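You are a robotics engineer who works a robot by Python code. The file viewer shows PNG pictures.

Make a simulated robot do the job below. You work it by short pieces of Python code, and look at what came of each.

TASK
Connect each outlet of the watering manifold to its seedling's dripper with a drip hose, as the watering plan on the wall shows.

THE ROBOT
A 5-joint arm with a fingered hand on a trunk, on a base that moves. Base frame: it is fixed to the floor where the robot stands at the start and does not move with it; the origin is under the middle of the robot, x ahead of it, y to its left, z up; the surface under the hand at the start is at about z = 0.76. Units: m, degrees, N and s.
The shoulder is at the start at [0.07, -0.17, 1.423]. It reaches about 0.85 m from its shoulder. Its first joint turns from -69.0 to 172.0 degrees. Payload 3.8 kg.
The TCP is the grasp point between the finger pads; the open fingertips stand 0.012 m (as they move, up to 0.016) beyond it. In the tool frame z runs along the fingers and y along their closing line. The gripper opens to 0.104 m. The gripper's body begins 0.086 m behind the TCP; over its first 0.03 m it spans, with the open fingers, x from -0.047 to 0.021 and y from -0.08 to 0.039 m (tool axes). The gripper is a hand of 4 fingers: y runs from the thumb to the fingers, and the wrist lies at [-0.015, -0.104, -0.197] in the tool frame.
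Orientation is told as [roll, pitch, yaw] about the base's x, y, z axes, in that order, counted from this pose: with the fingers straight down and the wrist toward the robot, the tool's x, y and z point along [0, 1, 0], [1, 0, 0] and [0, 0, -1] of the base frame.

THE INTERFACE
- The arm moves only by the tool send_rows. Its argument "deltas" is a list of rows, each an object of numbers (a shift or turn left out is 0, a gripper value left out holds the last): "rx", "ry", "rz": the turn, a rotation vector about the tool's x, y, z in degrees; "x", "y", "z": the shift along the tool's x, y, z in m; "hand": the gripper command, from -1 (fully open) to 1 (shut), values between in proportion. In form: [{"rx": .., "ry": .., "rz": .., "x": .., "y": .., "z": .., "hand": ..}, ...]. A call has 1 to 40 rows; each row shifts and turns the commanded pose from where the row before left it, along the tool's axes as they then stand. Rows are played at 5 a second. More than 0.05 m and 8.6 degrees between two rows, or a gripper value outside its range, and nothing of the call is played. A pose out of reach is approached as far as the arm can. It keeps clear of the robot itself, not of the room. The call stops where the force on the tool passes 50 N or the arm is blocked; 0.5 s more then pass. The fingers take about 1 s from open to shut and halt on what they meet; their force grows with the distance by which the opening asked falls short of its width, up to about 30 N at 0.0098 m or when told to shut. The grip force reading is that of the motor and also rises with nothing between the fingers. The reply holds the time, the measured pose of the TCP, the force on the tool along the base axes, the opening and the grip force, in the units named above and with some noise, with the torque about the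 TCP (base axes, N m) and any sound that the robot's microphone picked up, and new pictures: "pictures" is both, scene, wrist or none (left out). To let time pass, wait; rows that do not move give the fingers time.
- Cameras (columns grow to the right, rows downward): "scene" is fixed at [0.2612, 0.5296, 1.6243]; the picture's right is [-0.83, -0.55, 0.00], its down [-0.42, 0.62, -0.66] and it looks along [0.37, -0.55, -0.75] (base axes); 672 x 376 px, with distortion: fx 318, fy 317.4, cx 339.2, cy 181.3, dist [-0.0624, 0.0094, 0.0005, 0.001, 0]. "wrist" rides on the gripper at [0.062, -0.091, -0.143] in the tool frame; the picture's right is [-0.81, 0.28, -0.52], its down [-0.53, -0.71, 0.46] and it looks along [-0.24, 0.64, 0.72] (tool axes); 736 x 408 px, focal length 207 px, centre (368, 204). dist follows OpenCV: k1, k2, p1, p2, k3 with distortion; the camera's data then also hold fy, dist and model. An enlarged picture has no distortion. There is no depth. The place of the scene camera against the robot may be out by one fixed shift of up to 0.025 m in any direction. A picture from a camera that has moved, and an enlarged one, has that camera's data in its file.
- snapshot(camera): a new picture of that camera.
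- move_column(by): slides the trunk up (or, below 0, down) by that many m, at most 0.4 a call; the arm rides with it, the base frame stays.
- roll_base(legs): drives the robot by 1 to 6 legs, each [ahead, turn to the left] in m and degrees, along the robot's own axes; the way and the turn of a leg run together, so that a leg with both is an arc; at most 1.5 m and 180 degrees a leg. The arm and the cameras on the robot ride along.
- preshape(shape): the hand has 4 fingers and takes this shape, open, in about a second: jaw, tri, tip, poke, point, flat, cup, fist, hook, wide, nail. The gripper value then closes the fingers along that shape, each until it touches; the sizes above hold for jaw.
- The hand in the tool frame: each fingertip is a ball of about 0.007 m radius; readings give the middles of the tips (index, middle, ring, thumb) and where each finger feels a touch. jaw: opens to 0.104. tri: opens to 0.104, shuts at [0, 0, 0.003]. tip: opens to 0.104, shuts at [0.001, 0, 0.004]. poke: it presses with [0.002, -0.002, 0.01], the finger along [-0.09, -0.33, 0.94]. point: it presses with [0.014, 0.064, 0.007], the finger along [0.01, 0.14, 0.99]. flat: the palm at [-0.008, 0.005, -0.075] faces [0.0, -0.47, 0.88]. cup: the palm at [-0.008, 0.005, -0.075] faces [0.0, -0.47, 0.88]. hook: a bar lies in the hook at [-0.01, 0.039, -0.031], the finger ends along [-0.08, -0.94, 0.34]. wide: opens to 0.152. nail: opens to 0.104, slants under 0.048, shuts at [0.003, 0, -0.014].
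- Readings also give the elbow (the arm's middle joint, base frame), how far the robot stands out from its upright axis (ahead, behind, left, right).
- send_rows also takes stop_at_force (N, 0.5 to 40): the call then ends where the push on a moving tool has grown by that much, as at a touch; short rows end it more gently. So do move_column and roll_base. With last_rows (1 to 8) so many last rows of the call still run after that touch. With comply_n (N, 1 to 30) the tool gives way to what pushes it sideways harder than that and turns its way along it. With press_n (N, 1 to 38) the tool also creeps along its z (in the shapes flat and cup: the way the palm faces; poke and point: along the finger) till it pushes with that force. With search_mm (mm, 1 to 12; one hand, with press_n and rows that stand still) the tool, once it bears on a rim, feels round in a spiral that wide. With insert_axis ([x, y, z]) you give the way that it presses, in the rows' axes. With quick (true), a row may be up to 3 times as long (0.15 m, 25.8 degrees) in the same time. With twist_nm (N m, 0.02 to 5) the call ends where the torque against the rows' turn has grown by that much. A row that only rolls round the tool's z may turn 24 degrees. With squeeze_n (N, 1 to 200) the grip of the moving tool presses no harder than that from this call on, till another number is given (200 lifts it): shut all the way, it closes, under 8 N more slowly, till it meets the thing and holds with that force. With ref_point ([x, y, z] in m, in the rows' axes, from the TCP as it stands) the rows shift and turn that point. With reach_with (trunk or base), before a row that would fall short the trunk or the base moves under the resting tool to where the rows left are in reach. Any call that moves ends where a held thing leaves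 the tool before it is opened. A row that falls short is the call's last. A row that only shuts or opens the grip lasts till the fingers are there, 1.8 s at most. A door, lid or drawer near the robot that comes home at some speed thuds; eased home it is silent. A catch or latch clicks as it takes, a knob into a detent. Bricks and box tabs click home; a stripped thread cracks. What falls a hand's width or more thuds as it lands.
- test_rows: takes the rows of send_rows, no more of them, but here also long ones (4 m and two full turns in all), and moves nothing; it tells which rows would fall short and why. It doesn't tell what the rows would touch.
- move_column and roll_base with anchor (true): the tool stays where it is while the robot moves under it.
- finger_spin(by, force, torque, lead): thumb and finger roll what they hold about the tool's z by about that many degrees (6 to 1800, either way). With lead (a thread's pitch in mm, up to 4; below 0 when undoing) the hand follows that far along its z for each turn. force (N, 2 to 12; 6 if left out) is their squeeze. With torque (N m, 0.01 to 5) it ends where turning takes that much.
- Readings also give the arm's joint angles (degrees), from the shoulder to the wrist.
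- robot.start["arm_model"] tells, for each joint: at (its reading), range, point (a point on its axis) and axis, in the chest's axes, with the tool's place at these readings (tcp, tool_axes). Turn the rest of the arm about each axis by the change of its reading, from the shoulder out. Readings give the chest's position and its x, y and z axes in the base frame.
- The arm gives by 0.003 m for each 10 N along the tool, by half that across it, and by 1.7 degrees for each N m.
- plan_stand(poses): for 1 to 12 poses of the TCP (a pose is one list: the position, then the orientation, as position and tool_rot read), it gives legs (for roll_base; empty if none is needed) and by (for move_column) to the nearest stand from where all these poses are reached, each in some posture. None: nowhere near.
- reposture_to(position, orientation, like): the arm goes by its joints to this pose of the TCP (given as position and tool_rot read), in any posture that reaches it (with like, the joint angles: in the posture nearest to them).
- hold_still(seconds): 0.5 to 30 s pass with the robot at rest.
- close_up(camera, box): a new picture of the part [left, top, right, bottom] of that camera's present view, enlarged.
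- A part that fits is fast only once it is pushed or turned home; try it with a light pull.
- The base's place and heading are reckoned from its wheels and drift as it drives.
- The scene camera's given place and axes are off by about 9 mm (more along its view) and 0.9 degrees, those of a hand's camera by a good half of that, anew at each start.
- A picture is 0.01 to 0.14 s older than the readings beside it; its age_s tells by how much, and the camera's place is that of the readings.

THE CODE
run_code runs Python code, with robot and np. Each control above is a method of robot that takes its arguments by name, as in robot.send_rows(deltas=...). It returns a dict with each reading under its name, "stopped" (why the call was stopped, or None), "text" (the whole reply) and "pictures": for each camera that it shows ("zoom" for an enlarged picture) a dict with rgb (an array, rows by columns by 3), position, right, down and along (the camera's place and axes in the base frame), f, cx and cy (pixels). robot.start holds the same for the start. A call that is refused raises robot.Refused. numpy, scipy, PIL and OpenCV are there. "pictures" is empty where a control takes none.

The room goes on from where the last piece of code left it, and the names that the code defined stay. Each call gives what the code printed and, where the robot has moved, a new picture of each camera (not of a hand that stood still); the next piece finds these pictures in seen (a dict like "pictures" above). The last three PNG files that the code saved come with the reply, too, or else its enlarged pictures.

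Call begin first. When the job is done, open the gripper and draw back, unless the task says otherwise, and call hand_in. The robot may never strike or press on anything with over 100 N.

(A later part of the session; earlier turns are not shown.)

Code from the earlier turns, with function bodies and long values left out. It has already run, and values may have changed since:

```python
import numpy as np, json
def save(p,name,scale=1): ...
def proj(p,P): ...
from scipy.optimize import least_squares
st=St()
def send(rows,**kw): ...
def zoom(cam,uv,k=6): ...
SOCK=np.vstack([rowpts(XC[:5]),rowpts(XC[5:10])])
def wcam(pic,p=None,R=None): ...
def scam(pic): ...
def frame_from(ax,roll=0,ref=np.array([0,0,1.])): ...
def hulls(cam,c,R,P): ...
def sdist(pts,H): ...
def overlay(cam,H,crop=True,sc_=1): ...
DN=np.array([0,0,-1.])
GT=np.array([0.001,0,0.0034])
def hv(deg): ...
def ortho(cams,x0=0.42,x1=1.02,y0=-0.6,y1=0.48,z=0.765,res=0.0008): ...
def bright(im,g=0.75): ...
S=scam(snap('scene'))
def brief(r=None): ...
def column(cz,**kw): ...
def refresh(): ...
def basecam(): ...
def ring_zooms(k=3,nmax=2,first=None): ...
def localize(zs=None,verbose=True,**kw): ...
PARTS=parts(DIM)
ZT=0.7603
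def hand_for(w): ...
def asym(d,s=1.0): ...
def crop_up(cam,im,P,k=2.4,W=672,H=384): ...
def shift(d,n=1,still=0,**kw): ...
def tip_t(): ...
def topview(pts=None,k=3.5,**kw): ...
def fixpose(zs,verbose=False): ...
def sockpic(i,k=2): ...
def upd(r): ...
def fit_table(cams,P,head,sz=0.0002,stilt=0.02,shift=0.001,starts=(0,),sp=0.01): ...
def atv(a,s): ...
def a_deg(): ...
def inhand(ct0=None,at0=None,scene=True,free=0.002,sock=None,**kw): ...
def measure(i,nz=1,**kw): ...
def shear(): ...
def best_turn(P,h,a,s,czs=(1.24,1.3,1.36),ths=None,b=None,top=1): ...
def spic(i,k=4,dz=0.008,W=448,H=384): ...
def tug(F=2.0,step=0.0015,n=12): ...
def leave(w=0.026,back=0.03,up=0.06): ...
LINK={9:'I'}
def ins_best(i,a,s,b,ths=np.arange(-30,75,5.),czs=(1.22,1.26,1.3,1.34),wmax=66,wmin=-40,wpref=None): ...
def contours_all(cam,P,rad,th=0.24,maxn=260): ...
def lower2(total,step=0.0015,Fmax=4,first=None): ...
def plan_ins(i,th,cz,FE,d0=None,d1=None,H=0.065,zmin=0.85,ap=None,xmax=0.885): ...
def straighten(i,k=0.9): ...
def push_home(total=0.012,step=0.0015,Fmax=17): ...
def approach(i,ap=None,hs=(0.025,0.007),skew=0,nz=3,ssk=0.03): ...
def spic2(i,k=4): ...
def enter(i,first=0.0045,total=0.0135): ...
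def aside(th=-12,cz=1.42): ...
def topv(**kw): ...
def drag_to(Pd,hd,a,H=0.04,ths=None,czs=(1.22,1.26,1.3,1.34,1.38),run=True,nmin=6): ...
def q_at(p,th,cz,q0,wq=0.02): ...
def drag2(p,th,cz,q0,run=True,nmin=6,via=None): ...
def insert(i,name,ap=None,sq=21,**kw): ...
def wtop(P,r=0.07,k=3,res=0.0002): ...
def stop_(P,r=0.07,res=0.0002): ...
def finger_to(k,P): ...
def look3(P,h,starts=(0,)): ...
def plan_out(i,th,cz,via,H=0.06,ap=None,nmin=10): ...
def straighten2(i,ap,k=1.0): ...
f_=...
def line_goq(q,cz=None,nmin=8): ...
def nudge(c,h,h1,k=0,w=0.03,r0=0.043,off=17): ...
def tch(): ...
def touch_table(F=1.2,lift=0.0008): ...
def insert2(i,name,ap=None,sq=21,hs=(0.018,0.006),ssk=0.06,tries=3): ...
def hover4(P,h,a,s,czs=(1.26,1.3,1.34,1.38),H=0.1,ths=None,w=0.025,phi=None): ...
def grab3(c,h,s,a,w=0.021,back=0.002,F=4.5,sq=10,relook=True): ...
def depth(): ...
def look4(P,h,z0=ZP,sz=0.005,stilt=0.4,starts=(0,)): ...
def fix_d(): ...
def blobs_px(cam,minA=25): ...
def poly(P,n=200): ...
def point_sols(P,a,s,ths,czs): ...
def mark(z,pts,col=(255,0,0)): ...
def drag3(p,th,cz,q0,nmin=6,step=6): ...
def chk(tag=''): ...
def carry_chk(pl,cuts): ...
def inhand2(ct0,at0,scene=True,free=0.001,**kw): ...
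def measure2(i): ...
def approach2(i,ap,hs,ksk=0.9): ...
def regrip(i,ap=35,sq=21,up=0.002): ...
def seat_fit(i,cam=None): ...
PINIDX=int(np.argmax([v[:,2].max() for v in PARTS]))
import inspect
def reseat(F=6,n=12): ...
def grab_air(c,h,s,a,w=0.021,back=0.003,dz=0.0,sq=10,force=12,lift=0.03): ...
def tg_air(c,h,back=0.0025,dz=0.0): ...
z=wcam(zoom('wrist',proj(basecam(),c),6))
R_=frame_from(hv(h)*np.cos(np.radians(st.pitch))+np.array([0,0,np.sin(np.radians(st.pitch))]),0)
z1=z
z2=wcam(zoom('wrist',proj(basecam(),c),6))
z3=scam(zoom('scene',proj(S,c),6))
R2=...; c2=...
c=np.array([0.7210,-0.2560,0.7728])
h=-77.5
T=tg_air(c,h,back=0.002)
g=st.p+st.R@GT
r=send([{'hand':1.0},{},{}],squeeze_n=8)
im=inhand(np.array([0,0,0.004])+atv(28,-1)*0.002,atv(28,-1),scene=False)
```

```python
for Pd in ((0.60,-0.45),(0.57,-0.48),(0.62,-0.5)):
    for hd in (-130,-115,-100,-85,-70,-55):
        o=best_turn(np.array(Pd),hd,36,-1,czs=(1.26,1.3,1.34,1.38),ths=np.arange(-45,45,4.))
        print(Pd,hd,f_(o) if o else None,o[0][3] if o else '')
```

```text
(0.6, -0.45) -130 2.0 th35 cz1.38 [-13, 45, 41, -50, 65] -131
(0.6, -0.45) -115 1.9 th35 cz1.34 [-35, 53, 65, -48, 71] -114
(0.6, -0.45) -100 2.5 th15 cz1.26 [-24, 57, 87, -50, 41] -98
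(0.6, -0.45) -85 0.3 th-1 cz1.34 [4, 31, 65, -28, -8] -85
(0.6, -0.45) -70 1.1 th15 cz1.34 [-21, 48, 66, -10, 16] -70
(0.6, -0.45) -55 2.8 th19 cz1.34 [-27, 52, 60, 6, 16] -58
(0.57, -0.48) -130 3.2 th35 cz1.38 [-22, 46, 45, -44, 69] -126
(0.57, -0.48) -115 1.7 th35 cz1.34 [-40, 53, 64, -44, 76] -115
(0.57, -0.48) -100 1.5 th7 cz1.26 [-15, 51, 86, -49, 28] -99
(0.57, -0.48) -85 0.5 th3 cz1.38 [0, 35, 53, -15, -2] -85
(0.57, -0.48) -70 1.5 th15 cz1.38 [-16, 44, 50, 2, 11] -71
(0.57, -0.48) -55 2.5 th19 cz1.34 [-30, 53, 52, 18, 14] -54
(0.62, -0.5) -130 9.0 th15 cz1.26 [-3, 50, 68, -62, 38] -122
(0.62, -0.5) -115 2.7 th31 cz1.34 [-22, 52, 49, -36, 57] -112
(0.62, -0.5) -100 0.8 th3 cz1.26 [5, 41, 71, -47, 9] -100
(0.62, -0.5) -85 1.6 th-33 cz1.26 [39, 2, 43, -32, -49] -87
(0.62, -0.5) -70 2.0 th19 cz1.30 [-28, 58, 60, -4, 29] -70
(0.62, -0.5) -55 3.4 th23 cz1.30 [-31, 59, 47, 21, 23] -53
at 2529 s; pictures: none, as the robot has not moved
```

```python
st.s=-1
pl=drag_to(np.array([0.58,-0.47]),-85,37,H=0.045,ths=np.arange(-8,12,2.),czs=(1.3,1.34,1.36),nmin=8)
chk('end')
save(topview(y0=-0.66,y1=0.3,x0=0.45,x1=1.02),'b.png')
```

```text
[(0.33, np.float64(-2.0), 1.36, -85, array([  4.,  31.,  59., -21., -10.]))]
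path [[0.72, -0.25, 0.8], [0.7, -0.28, 0.81], [0.69, -0.31, 0.81], [0.67, -0.33, 0.81], [0.63, -0.39, 0.81], [0.62, -0.41, 0.81], [0.6, -0.44, 0.82], [0.58, -0.47, 0.82]] low 0.794 maxx 0.755 
t 2550.8 p [ 0.5795 -0.4702  0.8158] q [  4.   30.7  58.7 -21.2  -9.9] F [0.  0.3 0.1] w 0.0113 g 8.3 base [ 0.124  0.07  -2.004] cz 1.404 stop None
[1.5, 23.4, 1.1]
inhand ct [-1.8  0.9  5.5] a 25.5 skew 0.2 sh [0. 0. 0.] inl 0.45 out 0.00 [497] dist 23.4 g 7.7
end [2.3 0.9] [1.5, 23.4, 1.1]
at 2551 s; pictures: scene, wrist, b.png
```

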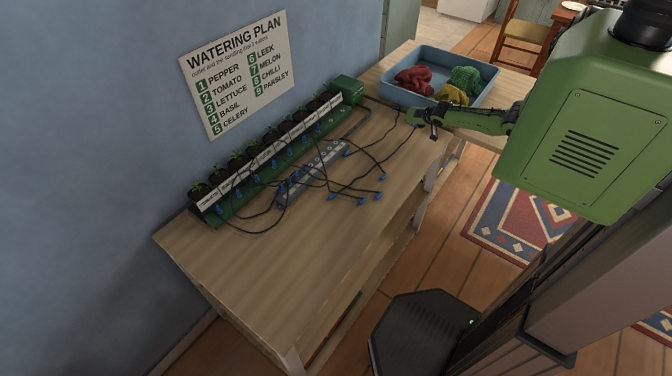

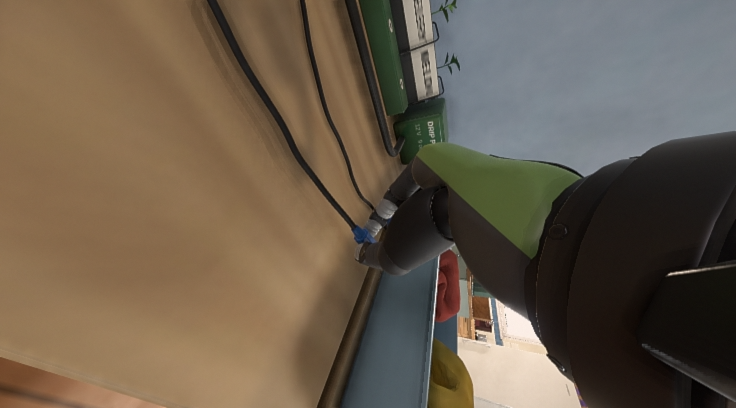

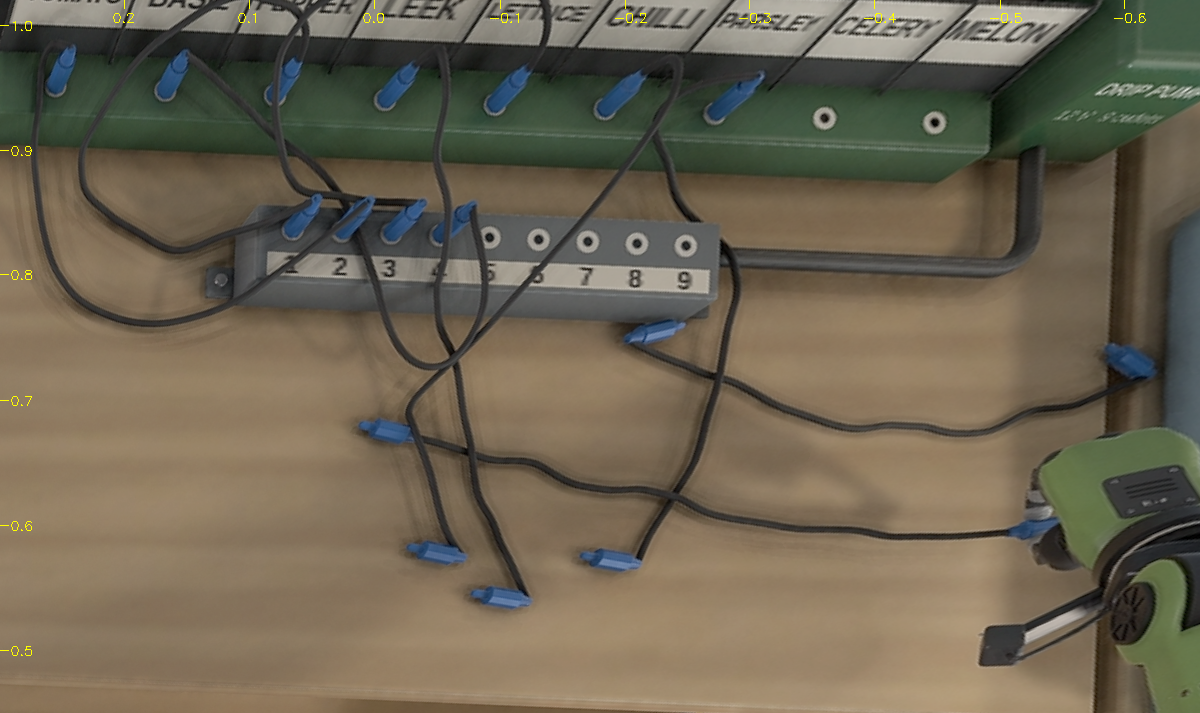

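```python
g=st.p+st.R@GT;column(st.cp[2]-(g[2]-ZT-0.016));refresh();log=[]
for k in range(14):
    upd(robot.move_column(by=-0.001));refresh();g=st.p+st.R@GT;log.append((round((g[2]-ZT)*1e3,1),round(float(st.F[2]),1)))
    if st.F[2]>2.0: break
print(log,shear(),st.r['gripper_force'])
column(st.cp[2]+0.03);refresh()
im=inhand(st.ct,atv(32,-1),scene=False);print(depth(),shear());save(im,'a.png')
```

```text
[(np.float64(15.1), -0.1), (np.float64(14.5), -0.2), (np.float64(14.5), -0.1), (np.float64(14.5), -0.1), (np.float64(12.3), -0.2), (np.float64(10.7), -0.1), (np.float64(10.4), 0.1), (np.float64(8.7), -0.3), (np.float64(8.4), 1.5), (np.float64(8.3), 2.9)] [1.8, 23.2, -0.6] 7.6
inhand ct [-1.7  0.9  5.9] a 26.5 skew 0.8 sh [0. 0. 0.] inl 0.41 out 0.00 [501] dist 23.4 g 8.0
(np.float64(2.6699728586915406), np.float64(1.31614027439997)) [1.8, 23.4, 0.6]
at 2565 s; pictures: scene, wrist, a.png
```

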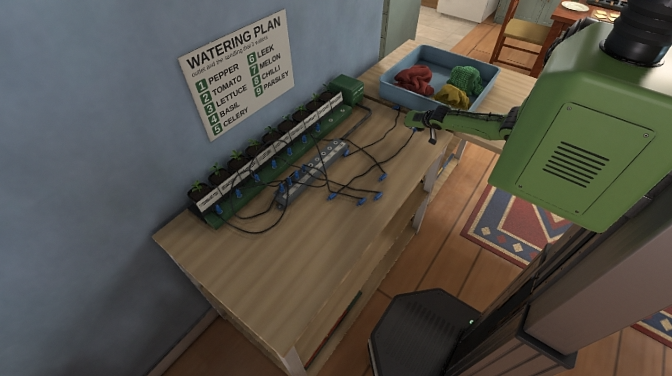

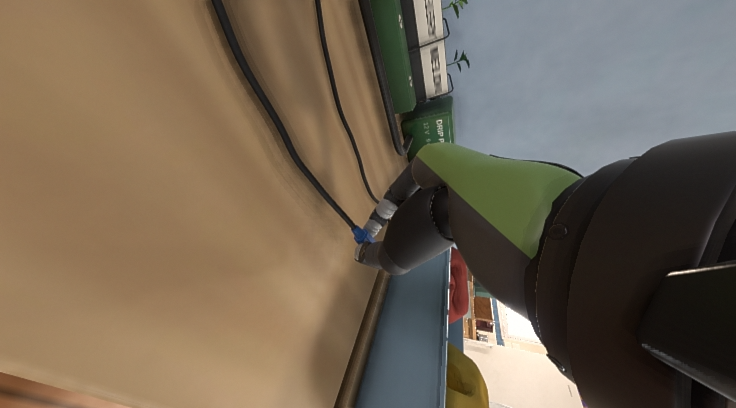

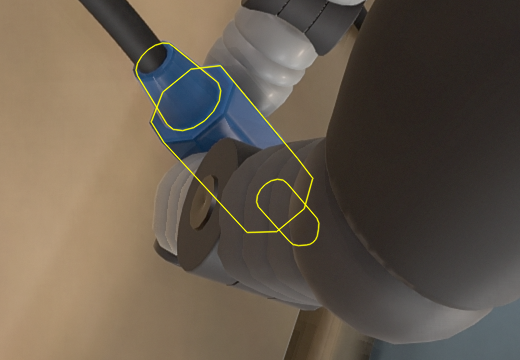

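```python
r=send([{'hand':1.0},{},{}],squeeze_n=12);print(r['gripper_force'],shear())
print(ins_best(16,30,-1,st.base))
column(1.47);refresh();brief();chk('up')
save(topview(y0=-0.66,y1=0.3,x0=0.45,x1=1.02),'b.png')
```

```text
11.4 [1.0, 22.4, 0.2]
(0.71, np.float64(10.0), 1.22, 22, array([ 33.,  31.,  41., -14.,  99.]))
t 2568.0 p [ 0.5793 -0.4698  0.8839] q [  4.   30.7  59.  -21.4  -9.8] F [ 0.5  0.  -0.1] w 0.0097 g 12.0 base [ 0.124  0.07  -2.01 ] cz 1.471 stop None
inhand ct [ 8.5  1.3 -0.2] a 22.3 skew -12.6 sh [0. 0. 0.] inl 0.07 out 0.07 [275] dist 22.4 g 11.4
up fit doubtful [1.0, 22.4, 0.2]
at 2568 s; pictures: scene, wrist, b.png
```

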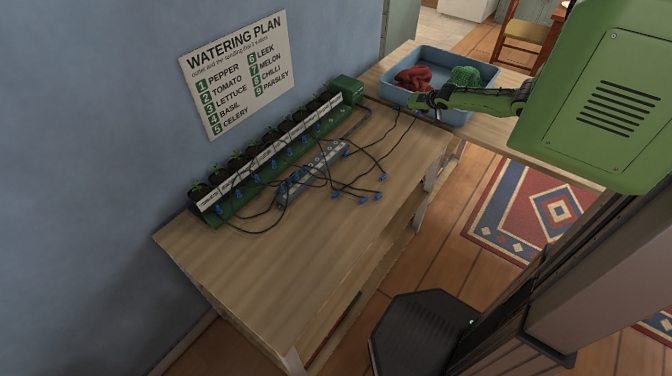

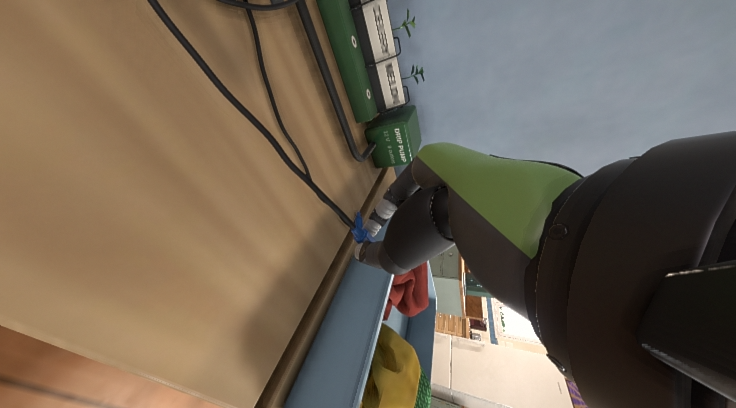

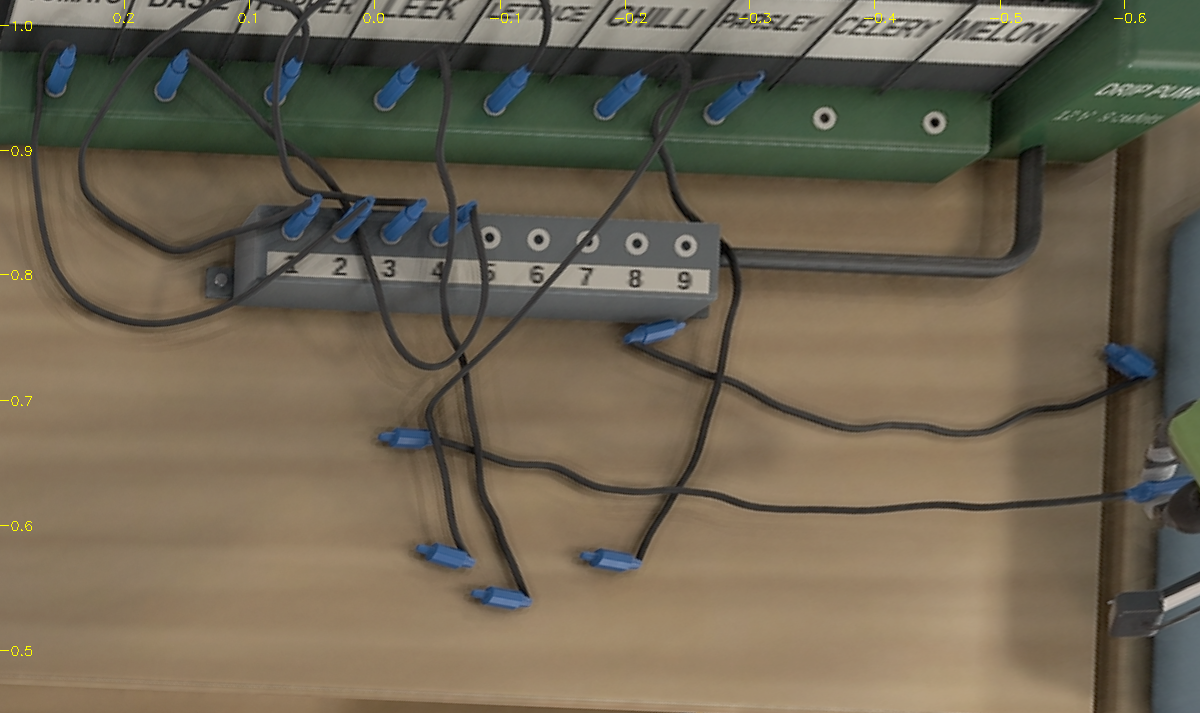

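```python
pl=drag2([0.60,-0.55,0.97],-4,1.47,st.q.copy(),nmin=5)
chk('pull')
save(topview(y0=-0.66,y1=0.3,x0=0.45,x1=1.02),'b.png')
```

```text
[  8.  38.  61. -21. -10.] [ 0.05 -0.95  0.31]
path [[0.58, -0.47, 0.88], [0.58, -0.49, 0.9], [0.59, -0.5, 0.92], [0.59, -0.52, 0.94], [0.6, -0.53, 0.95], [0.6, -0.55, 0.97]] low 0.875 maxx 0.638 
t 2576.4 p [ 0.6005 -0.5508  0.9717] q [  7.8  37.6  61.7 -22.   -9.9] F [-0.   0.1 -0. ] w 0.0097 g 12.0 base [ 0.124  0.07  -4.016] cz 1.471 stop None
[1.0, 22.4, 0.2]
inhand ct [-1.2  0.7  4.7] a 22.8 skew -0.8 sh [0. 0. 0.] inl 0.48 out 0.00 [369] dist 23.7 g 11.7
pull [2.4 0.1] [0.1, 23.7, 0.2]
at 2577 s; pictures: scene, wrist, b.png
```

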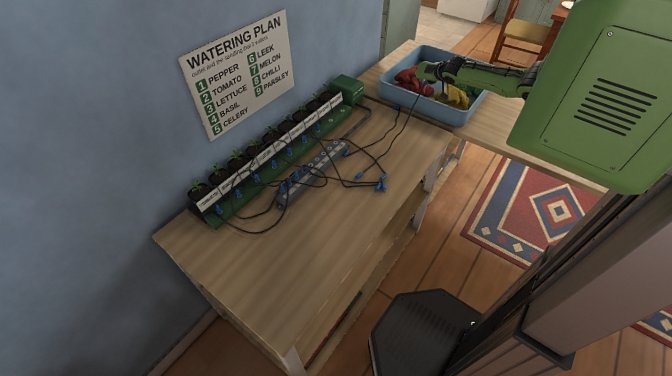

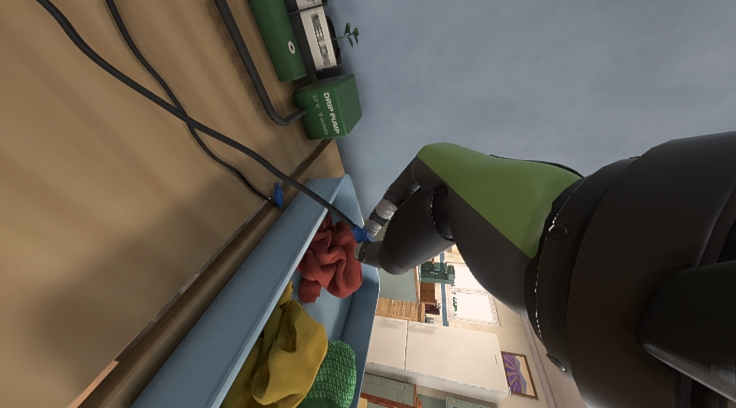

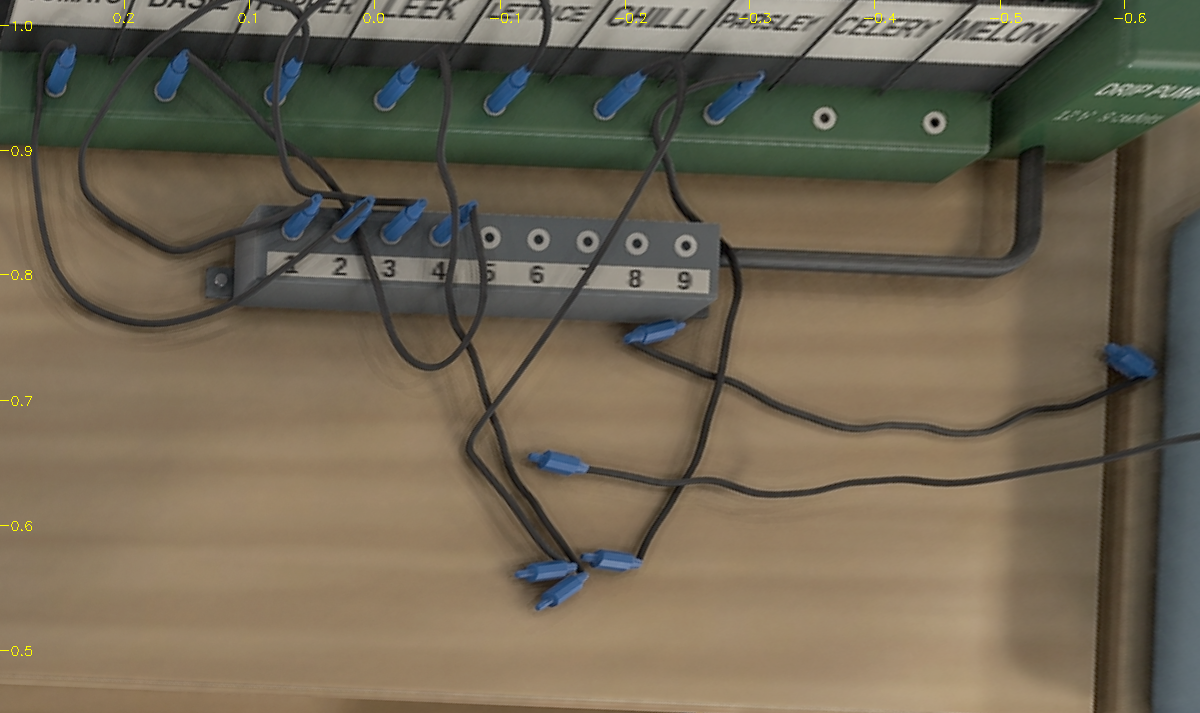

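```python
print(ins_best(16,28,-1,st.base,czs=(1.18,1.2,1.22,1.26)))
pl=plan_out(16,10,1.2,[[0.72,-0.45,0.93],[0.82,-0.38,0.89]],ap=28,H=0.065)
```

```text
(0.37, np.float64(5.0), 1.18, 21, array([ 35.,  26.,  48., -19.,  95.]))
[ 30.  32.  47. -16. 101.] 21
path [[0.6, -0.55, 0.97], [0.63, -0.53, 0.96], [0.66, -0.5, 0.95], [0.69, -0.48, 0.94], [0.71, -0.45, 0.93], [0.74, -0.43, 0.92], [0.77, -0.41, 0.91], [0.8, -0.39, 0.9], [0.83, -0.37, 0.89], [0.87, -0.35, 0.89], [0.9, -0.33, 0.89]] low 0.876 maxx 0.909 
[[8.0, 38.0, 62.0, -22.0, -10.0], [10.0, 37.0, 66.0, -25.0, 27.0], [16.0, 36.0, 62.0, -23.0, 60.0], [26.0, 33.0, 51.0, -18.0, 92.0]]
at 2577 s; pictures: none, as the robot has not moved
```

```python
pl=plan_out(16,6,1.19,[[0.72,-0.45,0.93],[0.82,-0.38,0.89]],ap=28,H=0.065)
ok=carry_chk(pl,[4,7])
if ok:
    column(st.cp[2]-0.025);im=measure(16,nz=3,ssk=0.06);print(depth());save(im,'a.png')
```

```text
[ 34.  27.  46. -18.  96.] 21
path [[0.6, -0.55, 0.97], [0.63, -0.53, 0.96], [0.66, -0.5, 0.95], [0.69, -0.48, 0.94], [0.71, -0.45, 0.93], [0.74, -0.43, 0.92], [0.77, -0.41, 0.91], [0.8, -0.39, 0.9], [0.83, -0.37, 0.89], [0.87, -0.35, 0.89], [0.9, -0.33, 0.89]] low 0.876 maxx 0.909 
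[[8.0, 38.0, 62.0, -22.0, -10.0], [12.0, 36.0, 66.0, -26.0, 25.0], [19.0, 33.0, 62.0, -24.0, 57.0], [30.0, 29.0, 51.0, -20.0, 87.0]]
inhand ct [-2.4  1.   6.2] a 20.8 skew -0.3 sh [0. 0. 0.] inl 0.39 out 0.00 [443] dist 21.9 g 11.8
k4 [3.8 1.3] [1.0, 21.9, 0.1]
inhand ct [-2.7  1.   6.5] a 16.4 skew -3.3 sh [0. 0. 0.] inl 0.52 out 0.00 [403] dist 21.9 g 11.9
k7 [4.  1.8] [1.0, 21.9, 0.1]
fixpose: few rings 0
inhand ct [-1.6  0.1  5.8] a 24.0 skew 6.0 sh [-0.8  1.4 -0. ] inl 0.47 out 0.00 [420, 130] dist 22.3 g 12.1
tip-sock mm [ 0.5 -2.7 39.7] tilt [-1.5 -6.9] F [ 0.1  0.1 -0.4] w 21
(np.float64(2.250053416898314), np.float64(1.155137564591419))
at 2610 s; pictures: scene, wrist, a.png
```

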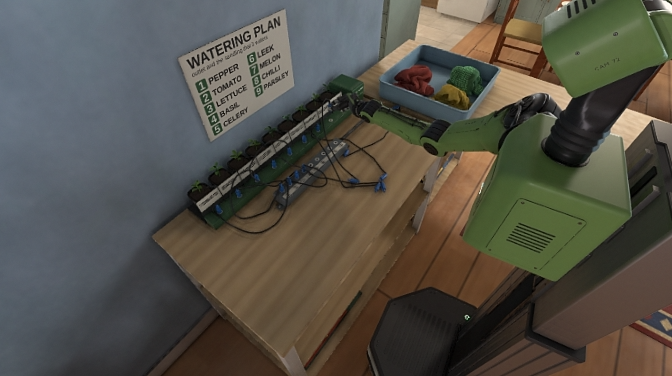

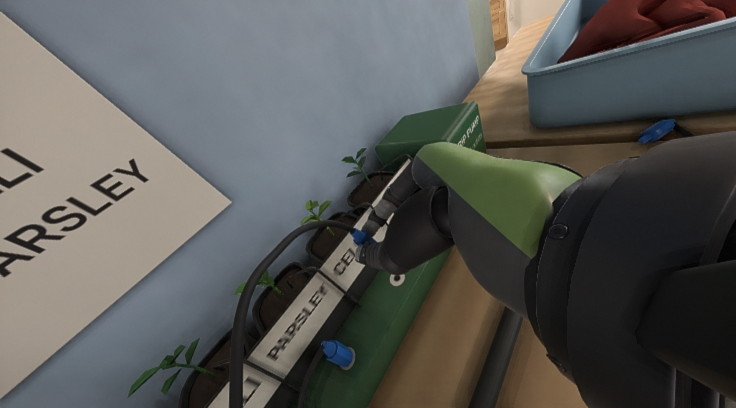

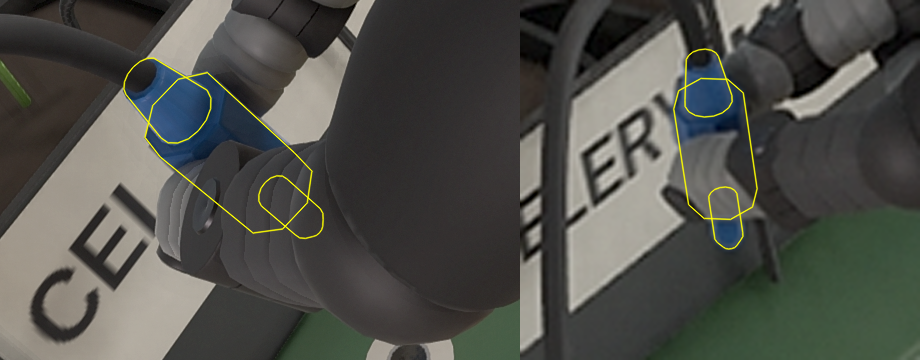

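```python
im=approach(16,ap=27,hs=(0.018,0.006),skew=0.05,ssk=0.06);print(depth());save(im,'a.png');save(spic2(16),'b.png')
```

```text
fixpose: few rings 0
inhand ct [-0.6  0.2  5.8] a 25.2 skew 2.9 sh [-2.7  2.2 -0. ] inl 0.45 out 0.00 [430, 91] dist 22.1 g 11.9
tip-sock mm [-1.4  3.3 19.7] tilt [-1.8 -0.6] F [0.  0.1 0.1] w 21
fixpose: few rings 0
inhand ct [-0.5  0.2  6. ] a 25.1 skew 2.1 sh [-3.6  2.6 -0.1] inl 0.42 out 0.00 [403, 93] dist 22.1 g 11.6
tip-sock mm [-0.4  0.7  7.3] tilt [-1.8 -0.1] F [ 0.2 -0.1 -0.6] w 21
[0.4, 22.1, 1.0]
(np.float64(2.7763926710349156), np.float64(1.6295886205638657))
at 2614 s; pictures: scene, wrist, a.png, b.png
```

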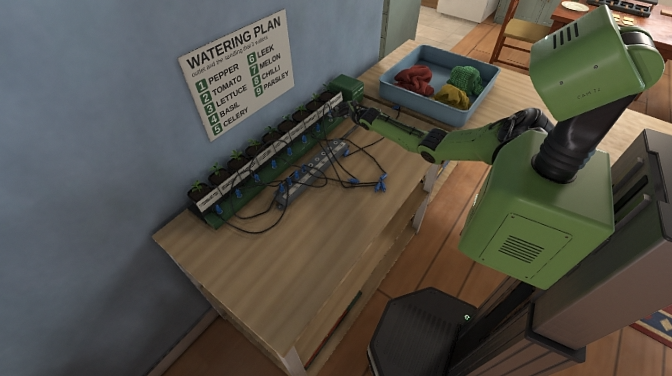

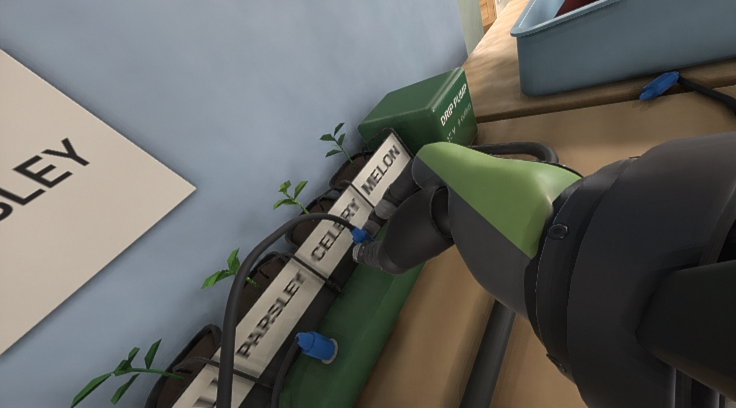

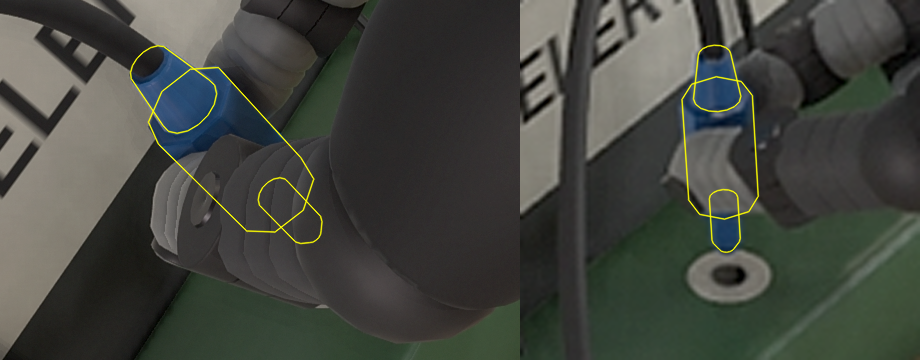

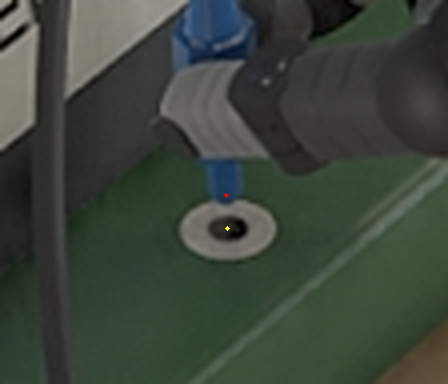

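```python
def fix_by_plug(j,i,h0=0.0005,apply=True):
    """hand shift along the scene ray (through socket i) that makes the seated plug j fit in the wrist view"""
    P=SOCK[j]+[0,0,0.012+h0];z=wcam(zoom('wrist',proj(basecam(),P),5))
    R0=frame_from(DN,0,np.array([0,1.,0]));st.sel=(P,R0)
    try: pts=contours_all(z,P,0.03)
    finally: st.sel=None
    ray=SOCK[i]-np.array(S['position']);ray/=np.linalg.norm(ray);e1=np.cross(ray,DN);e1/=np.linalg.norm(e1);e2=np.cross(ray,e1)
    parts=PARTS[:1]+PARTS[2:] if PINIDX==1 else PARTS
    best=None
    for r0 in (0,0.39):
        for l0 in (-0.004,0,0.004):
            def f(x): return np.r_[asym(sdist(pts,hulls(z,P-x[0]*ray-x[2]*e1-x[3]*e2,frame_from(DN,x[1],np.array([0,1.,0])),parts))+0.5),x[2]/0.0002,x[3]/0.0002]
            s=least_squares(f,[l0,r0,0,0],x_scale=[1e-3,.1,1e-3,1e-3])
            if best is None or s.cost<best.cost: best=s
    x=best.x;t=x[0]*ray+x[2]*e1+x[3]*e2
    print('fix by plug',j,(t*1e3).round(1),'ray %.1f lat %.1f %.1f'%(x[0]*1e3,x[2]*1e3,x[3]*1e3),len(pts))
    im=bright(crop_up(z,overlay(z,hulls(z,P-t,frame_from(DN,x[1],np.array([0,1.,0])),PARTS)),P,k=1,W=400,H=360))
    if apply:
        st.p=st.p+t;st.tip=st.p+st.R@tip_t();print('tip-sock',((st.tip-SOCK[i])*1e3).round(1))
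    return im
im=fix_by_plug(15,16,h0=0.0008);save(im,'a.png')
```

```text
fix by plug 15 [ 3.7 -0.8 -4.8] ray 5.2 lat 2.6 -2.1 502
tip-sock [ 3.3 -0.   2.5]
at 2614 s; pictures: a.png
```

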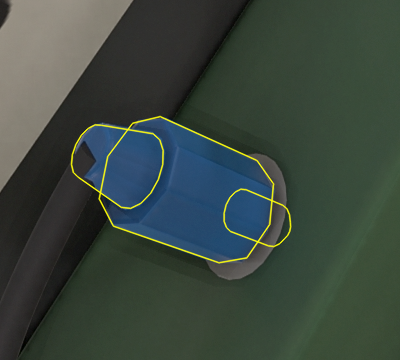

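```python
lower2(0.006,0.0015,1.5)
im=measure(16,nz=1,ssk=0.06);save(im,'a.png');save(spic2(16),'b.png')
```

```text
1.5:[-0.0, -0.1, -0.4]/22.1 3.0:[0.2, -0.2, -0.2]/22.1 4.5:[0.1, -0.1, -0.2]/22.1 6.0:[0.7, -0.1, -0.2]/22.6 g 11.8
fixpose: few rings 0
inhand ct [-1.   1.   5.6] a 23.3 skew -3.2 sh [-1.7  2.1 -0. ] inl 0.51 out 0.00 [390, 109] dist 22.6 g 11.7
tip-sock mm [-1.2  1.3  0.7] tilt [-5.2  4.5] F [0.3 0.2 0. ] w 21
at 2619 s; pictures: scene, wrist, a.png, b.png
```

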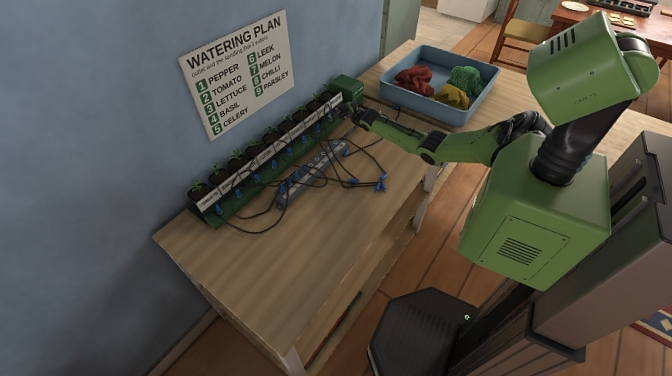

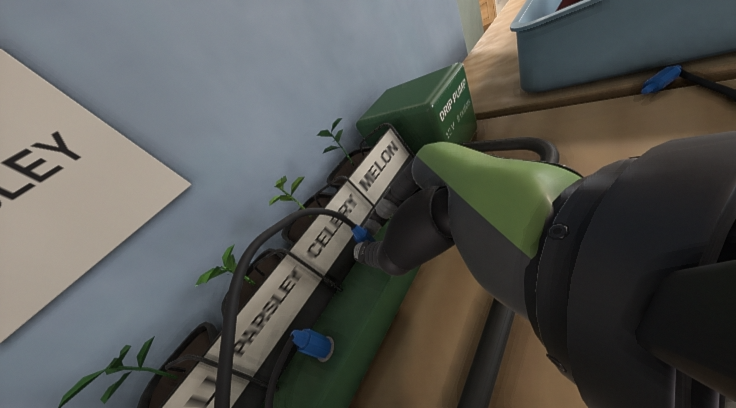

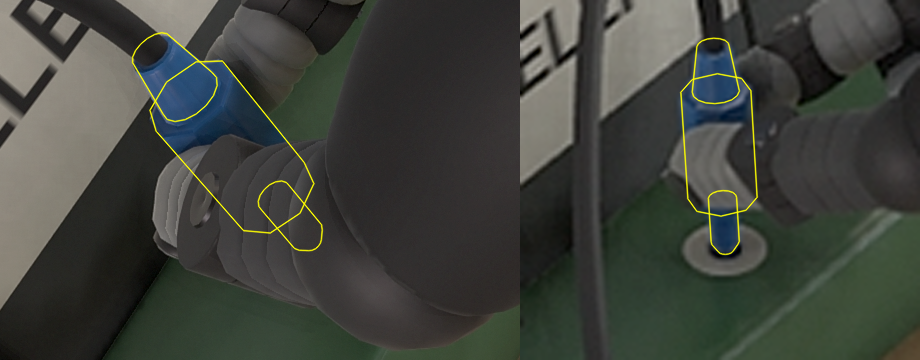

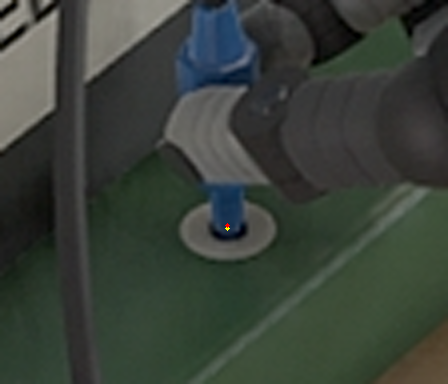

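```python
lower2(0.0015,0.0015,2.5)
shift([-0.0018,0.0016,0]);refresh();print(st.F.round(1),shear())
lower2(0.003,0.0015,3)
im=measure(16,nz=1,ssk=0.06);save(im,'a.png');save(spic2(16),'b.png');print(depth(),tch())
```

```text
1.5:[-0.2, -0.0, -0.3]/22.6 g 12.4
[ 1.1 -0.4  0.7] [0.2, 22.9, 1.3]
1.5:[1.0, -1.0, 2.1]/23.7 3.0:[0.7, -0.6, 3.0]/22.1 g 11.7
fixpose: few rings 0
inhand ct [-1.   0.2  5.3] a 26.1 skew 2.2 sh [ 0.5 -1.   0. ] inl 0.36 out 0.00 [482, 117] dist 22.1 g 11.9
tip-sock mm [ 1.3 -1.6 -3.4] tilt [-0.7  0.3] F [ 0.7 -0.1  2.9] w 21
(np.float64(1.8981915110539098), np.float64(0.7959083018002043)) [True, False, False, True]
at 2624 s; pictures: scene, wrist, a.png, b.png
```

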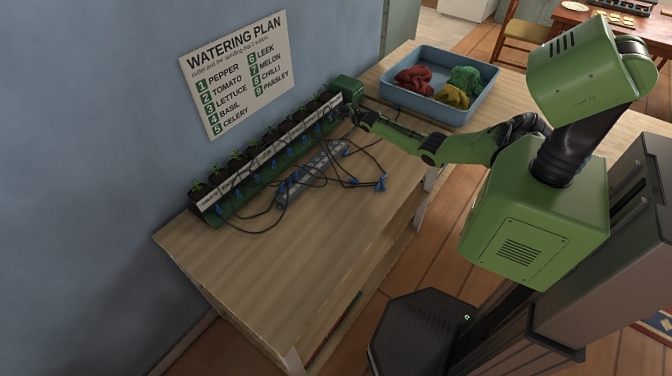

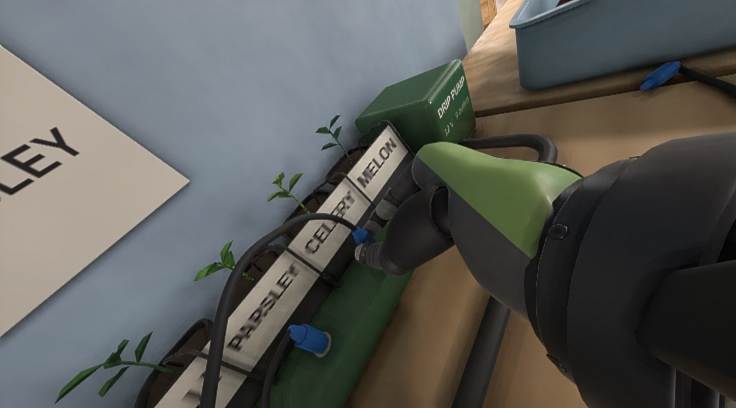

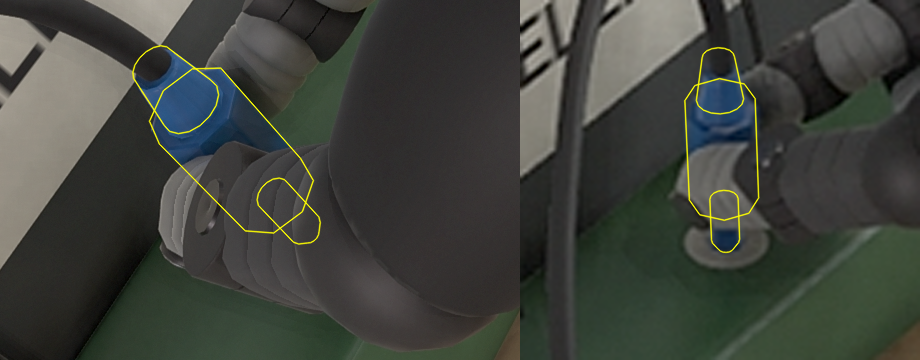

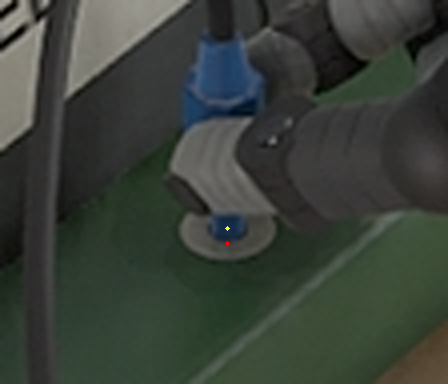

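```python
def finish(i,name,total=0.0135):
    ok=push_home(total)
    if not ok: print('NO SNAP');return False
    if not tug(n=15): print('TUG FAILED');return False
    reseat(F=4,n=8)
    leave();st.used.add(i);LINK[i]=name;return True
r=send([{'hand':1.0},{}],squeeze_n=20);print(r['gripper_force'],shear())
res=finish(16,'B',0.0195);print(res)
hh,im=seat_fit(16);print(hh)
save(np.hstack([spic(16,3),sockpic(16,1)]),'b.png')
```

```text
19.9 [1.2, 22.4, 1.3]
   2633.8 heard: snap
1.5:[0.8, -0.5, 2.2]/22.4 3.0:[0.7, -0.0, 3.5]/22.4 4.5:[0.8, -0.2, 4.7]/22.4 6.0:[0.7, -0.7, 6.1]/22.4 7.5:[0.3, -0.3, 6.8]/22.0 9.0:[0.7, -1.9, 8.1]/21.8 10.5:[0.5, -1.3, 9.0]/21.8 12.0:[1.4, -1.5, 7.8]/21.8 [0.3, 21.8, -0.1] [True, False, False, True]
tug [4.6, 3.3, 1.8, -1.0, -3.2] 
reseat [0.6, 2.9, 4.1, 2.8, 1.4]
F [-1.1 -0.4  0.5]
True
0.8101276085508119
at 2650 s; pictures: scene, wrist, b.png
```

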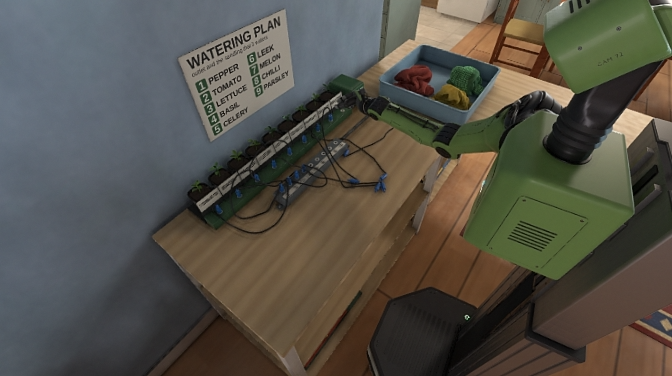

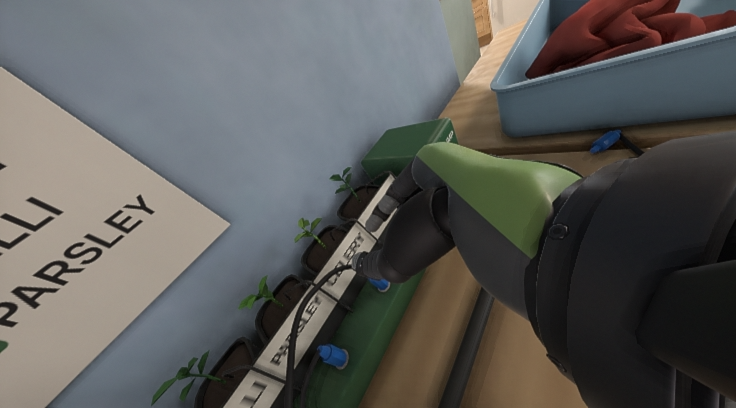

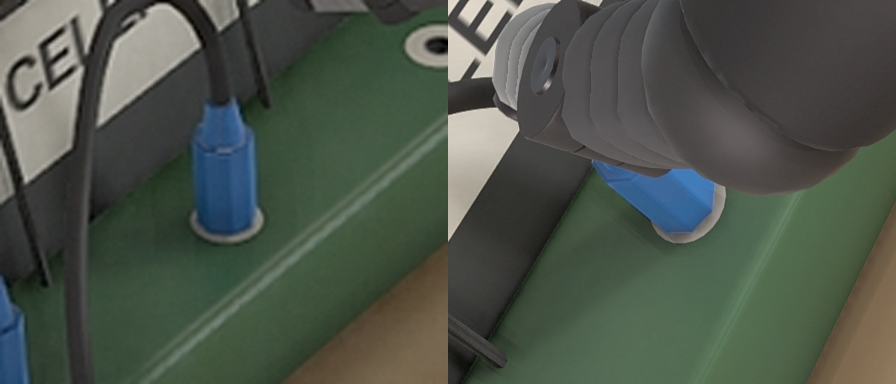

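```python
column(1.40);shift([-0.05,-0.03,0]);refresh();brief()
save(topview(y0=-0.66,y1=0.3,x0=0.45,x1=1.02),'b.png')
```

```text
t 2654.0 p [ 0.8232 -0.3686  1.0474] q [ 16.4  36.6  70.5 -27.6 112.6] F [-0.2 -0.2 -0.2] w 0.0238 g 0.1 base [0.125 0.069 6.012] cz 1.399 stop None
at 2654 s; pictures: scene, wrist, b.png
```

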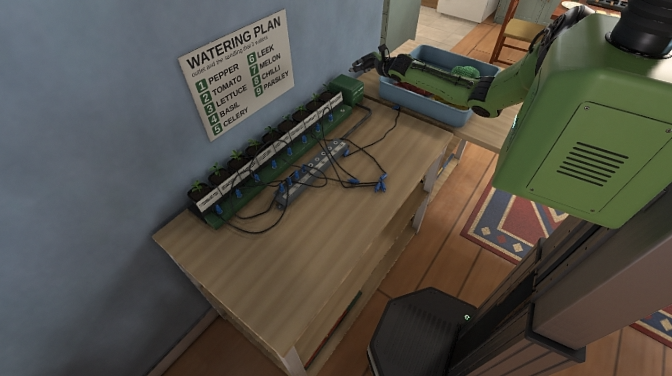

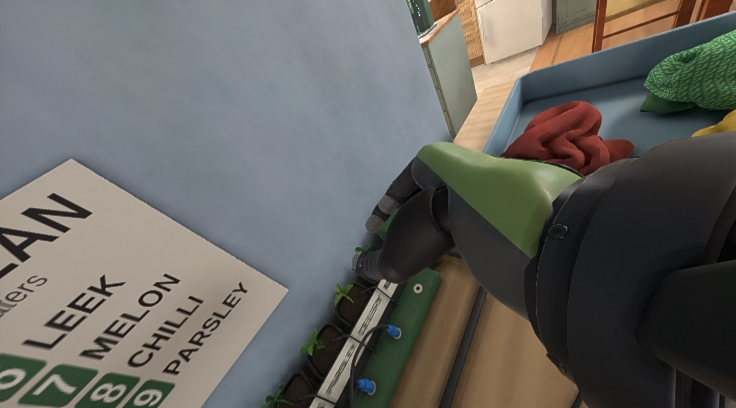

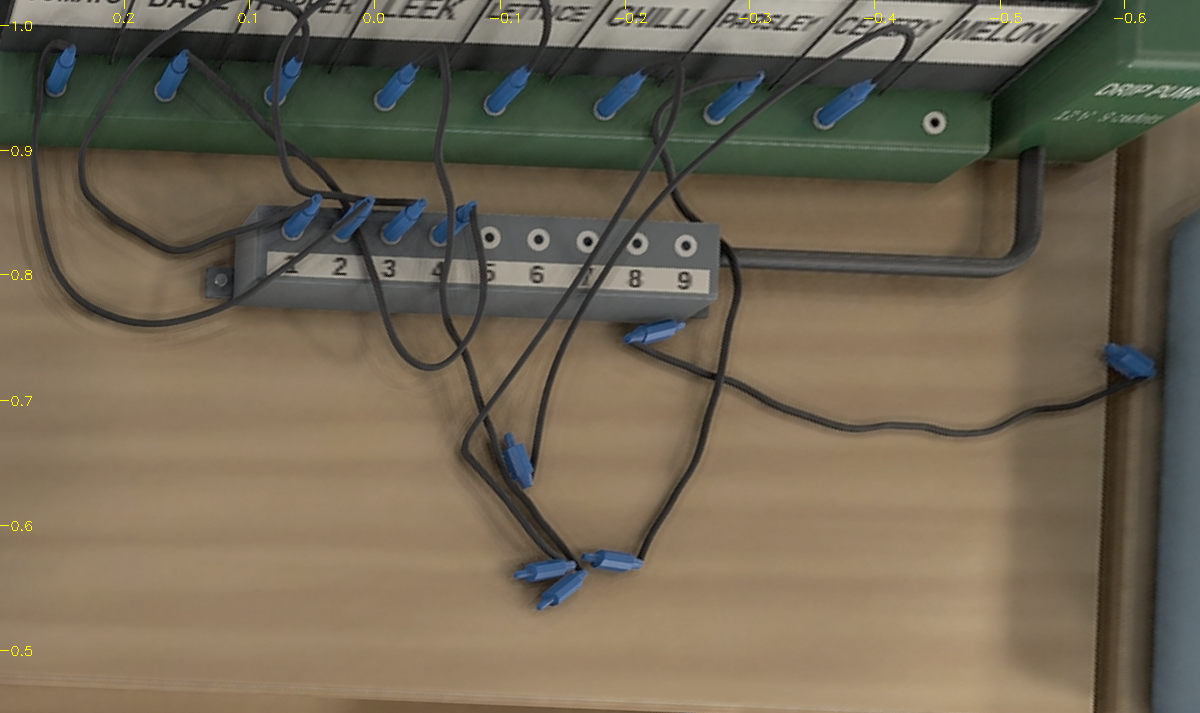

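```python
for Pd,hd in (((0.678,-0.41),-88),((0.52,-0.53),-100),((0.50,-0.33),-88)):
    for a_ in (0,12,24,34):
        o=best_turn(np.array(Pd),hd,a_,-1,czs=(1.3,1.34,1.38,1.42),ths=np.arange(-45,45,4.))
        print(Pd,a_,f_(o) if o else None,o[0][3] if o else '')
save(stop_([0.70,-0.42,0.763],r=0.2,res=0.0004) if False else topview(y0=-0.68,y1=-0.15,x0=0.55,x1=0.82,pts=[(0.7,-0.3,.76),(0.7,-0.55,.76)],k=5),'a.png')
```

```text
(0.678, -0.41) 0 4.2 th43 cz1.30 [-46, 60, 38, 26, 91] -86
(0.678, -0.41) 12 None 
(0.678, -0.41) 24 1.4 th-25 cz1.30 [41, 2, 33, -31, -35] -89
(0.678, -0.41) 34 0.3 th7 cz1.30 [7, 34, 68, -39, 0] -88
(0.52, -0.53) 0 3.4 th23 cz1.30 [-48, 63, 48, 21, 89] -100
(0.52, -0.53) 12 5.5 th19 cz1.30 [-49, 67, 66, -7, 87] -105
(0.52, -0.53) 24 2.8 th-45 cz1.30 [41, -3, 34, -32, -39] -103
(0.52, -0.53) 34 0.4 th-17 cz1.30 [13, 25, 68, -39, -14] -100
(0.5, -0.33) 0 1.5 th27 cz1.42 [-40, 43, 65, 4, 60] -86
(0.5, -0.33) 12 1.0 th15 cz1.38 [-34, 43, 86, -24, 44] -89
(0.5, -0.33) 24 0.3 th-13 cz1.42 [-3, 12, 71, -27, -18] -88
(0.5, -0.33) 34 5.7 th-37 cz1.42 [9, -8, 55, -16, -59] -82
at 2654 s; pictures: a.png
```

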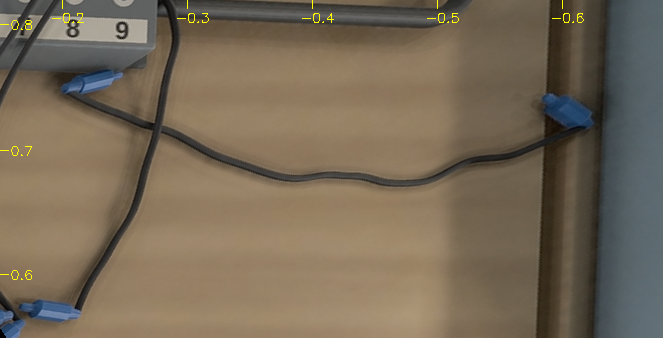

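```python
hover4(np.array([0.678,-0.42]),-88,32,-1,czs=(1.3,1.34),H=0.1,ths=np.arange(-10,20,3.))
localize(ring_zooms(k=2.5,nmax=3));brief()
P=[0.68,-0.42,ZT+0.0025]
a1=wtop(P,r=0.1,k=2,res=0.0004);a2=stop_(P,r=0.1,res=0.0004)
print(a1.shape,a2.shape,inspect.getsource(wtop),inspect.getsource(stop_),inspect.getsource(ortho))
save(np.hstack([a1,a2]),'a.png')
```

```text
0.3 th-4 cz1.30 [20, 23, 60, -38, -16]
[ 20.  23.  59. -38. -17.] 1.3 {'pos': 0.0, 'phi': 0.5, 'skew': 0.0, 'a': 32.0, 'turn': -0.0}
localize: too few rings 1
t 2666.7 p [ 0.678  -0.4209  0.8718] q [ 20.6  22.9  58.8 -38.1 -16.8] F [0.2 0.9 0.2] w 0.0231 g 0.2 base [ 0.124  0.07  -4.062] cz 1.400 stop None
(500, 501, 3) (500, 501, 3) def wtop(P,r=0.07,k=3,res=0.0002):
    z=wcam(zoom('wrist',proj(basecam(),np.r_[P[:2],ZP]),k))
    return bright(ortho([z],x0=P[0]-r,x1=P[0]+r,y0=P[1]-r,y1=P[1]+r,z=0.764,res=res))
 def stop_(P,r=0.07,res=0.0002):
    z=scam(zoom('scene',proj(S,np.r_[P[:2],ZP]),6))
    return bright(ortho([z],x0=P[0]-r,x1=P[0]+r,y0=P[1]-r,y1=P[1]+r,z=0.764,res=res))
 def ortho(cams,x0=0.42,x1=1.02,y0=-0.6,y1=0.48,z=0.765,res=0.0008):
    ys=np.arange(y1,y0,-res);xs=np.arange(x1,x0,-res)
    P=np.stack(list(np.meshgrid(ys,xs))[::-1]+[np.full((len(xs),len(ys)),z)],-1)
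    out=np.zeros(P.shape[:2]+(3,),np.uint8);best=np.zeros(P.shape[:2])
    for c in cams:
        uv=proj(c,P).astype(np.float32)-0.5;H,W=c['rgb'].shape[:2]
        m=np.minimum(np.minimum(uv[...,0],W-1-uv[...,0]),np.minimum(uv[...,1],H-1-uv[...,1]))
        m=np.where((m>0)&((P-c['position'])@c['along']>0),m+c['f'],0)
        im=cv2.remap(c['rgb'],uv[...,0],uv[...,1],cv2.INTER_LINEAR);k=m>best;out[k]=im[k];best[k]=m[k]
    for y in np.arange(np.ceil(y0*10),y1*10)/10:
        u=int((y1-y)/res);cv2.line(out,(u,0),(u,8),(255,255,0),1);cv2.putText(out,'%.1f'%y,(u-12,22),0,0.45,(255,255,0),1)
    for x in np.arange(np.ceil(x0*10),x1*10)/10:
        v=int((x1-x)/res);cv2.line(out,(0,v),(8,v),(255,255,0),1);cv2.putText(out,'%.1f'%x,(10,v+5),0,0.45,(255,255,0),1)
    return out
at 2667 s; pictures: scene, wrist, a.png
```

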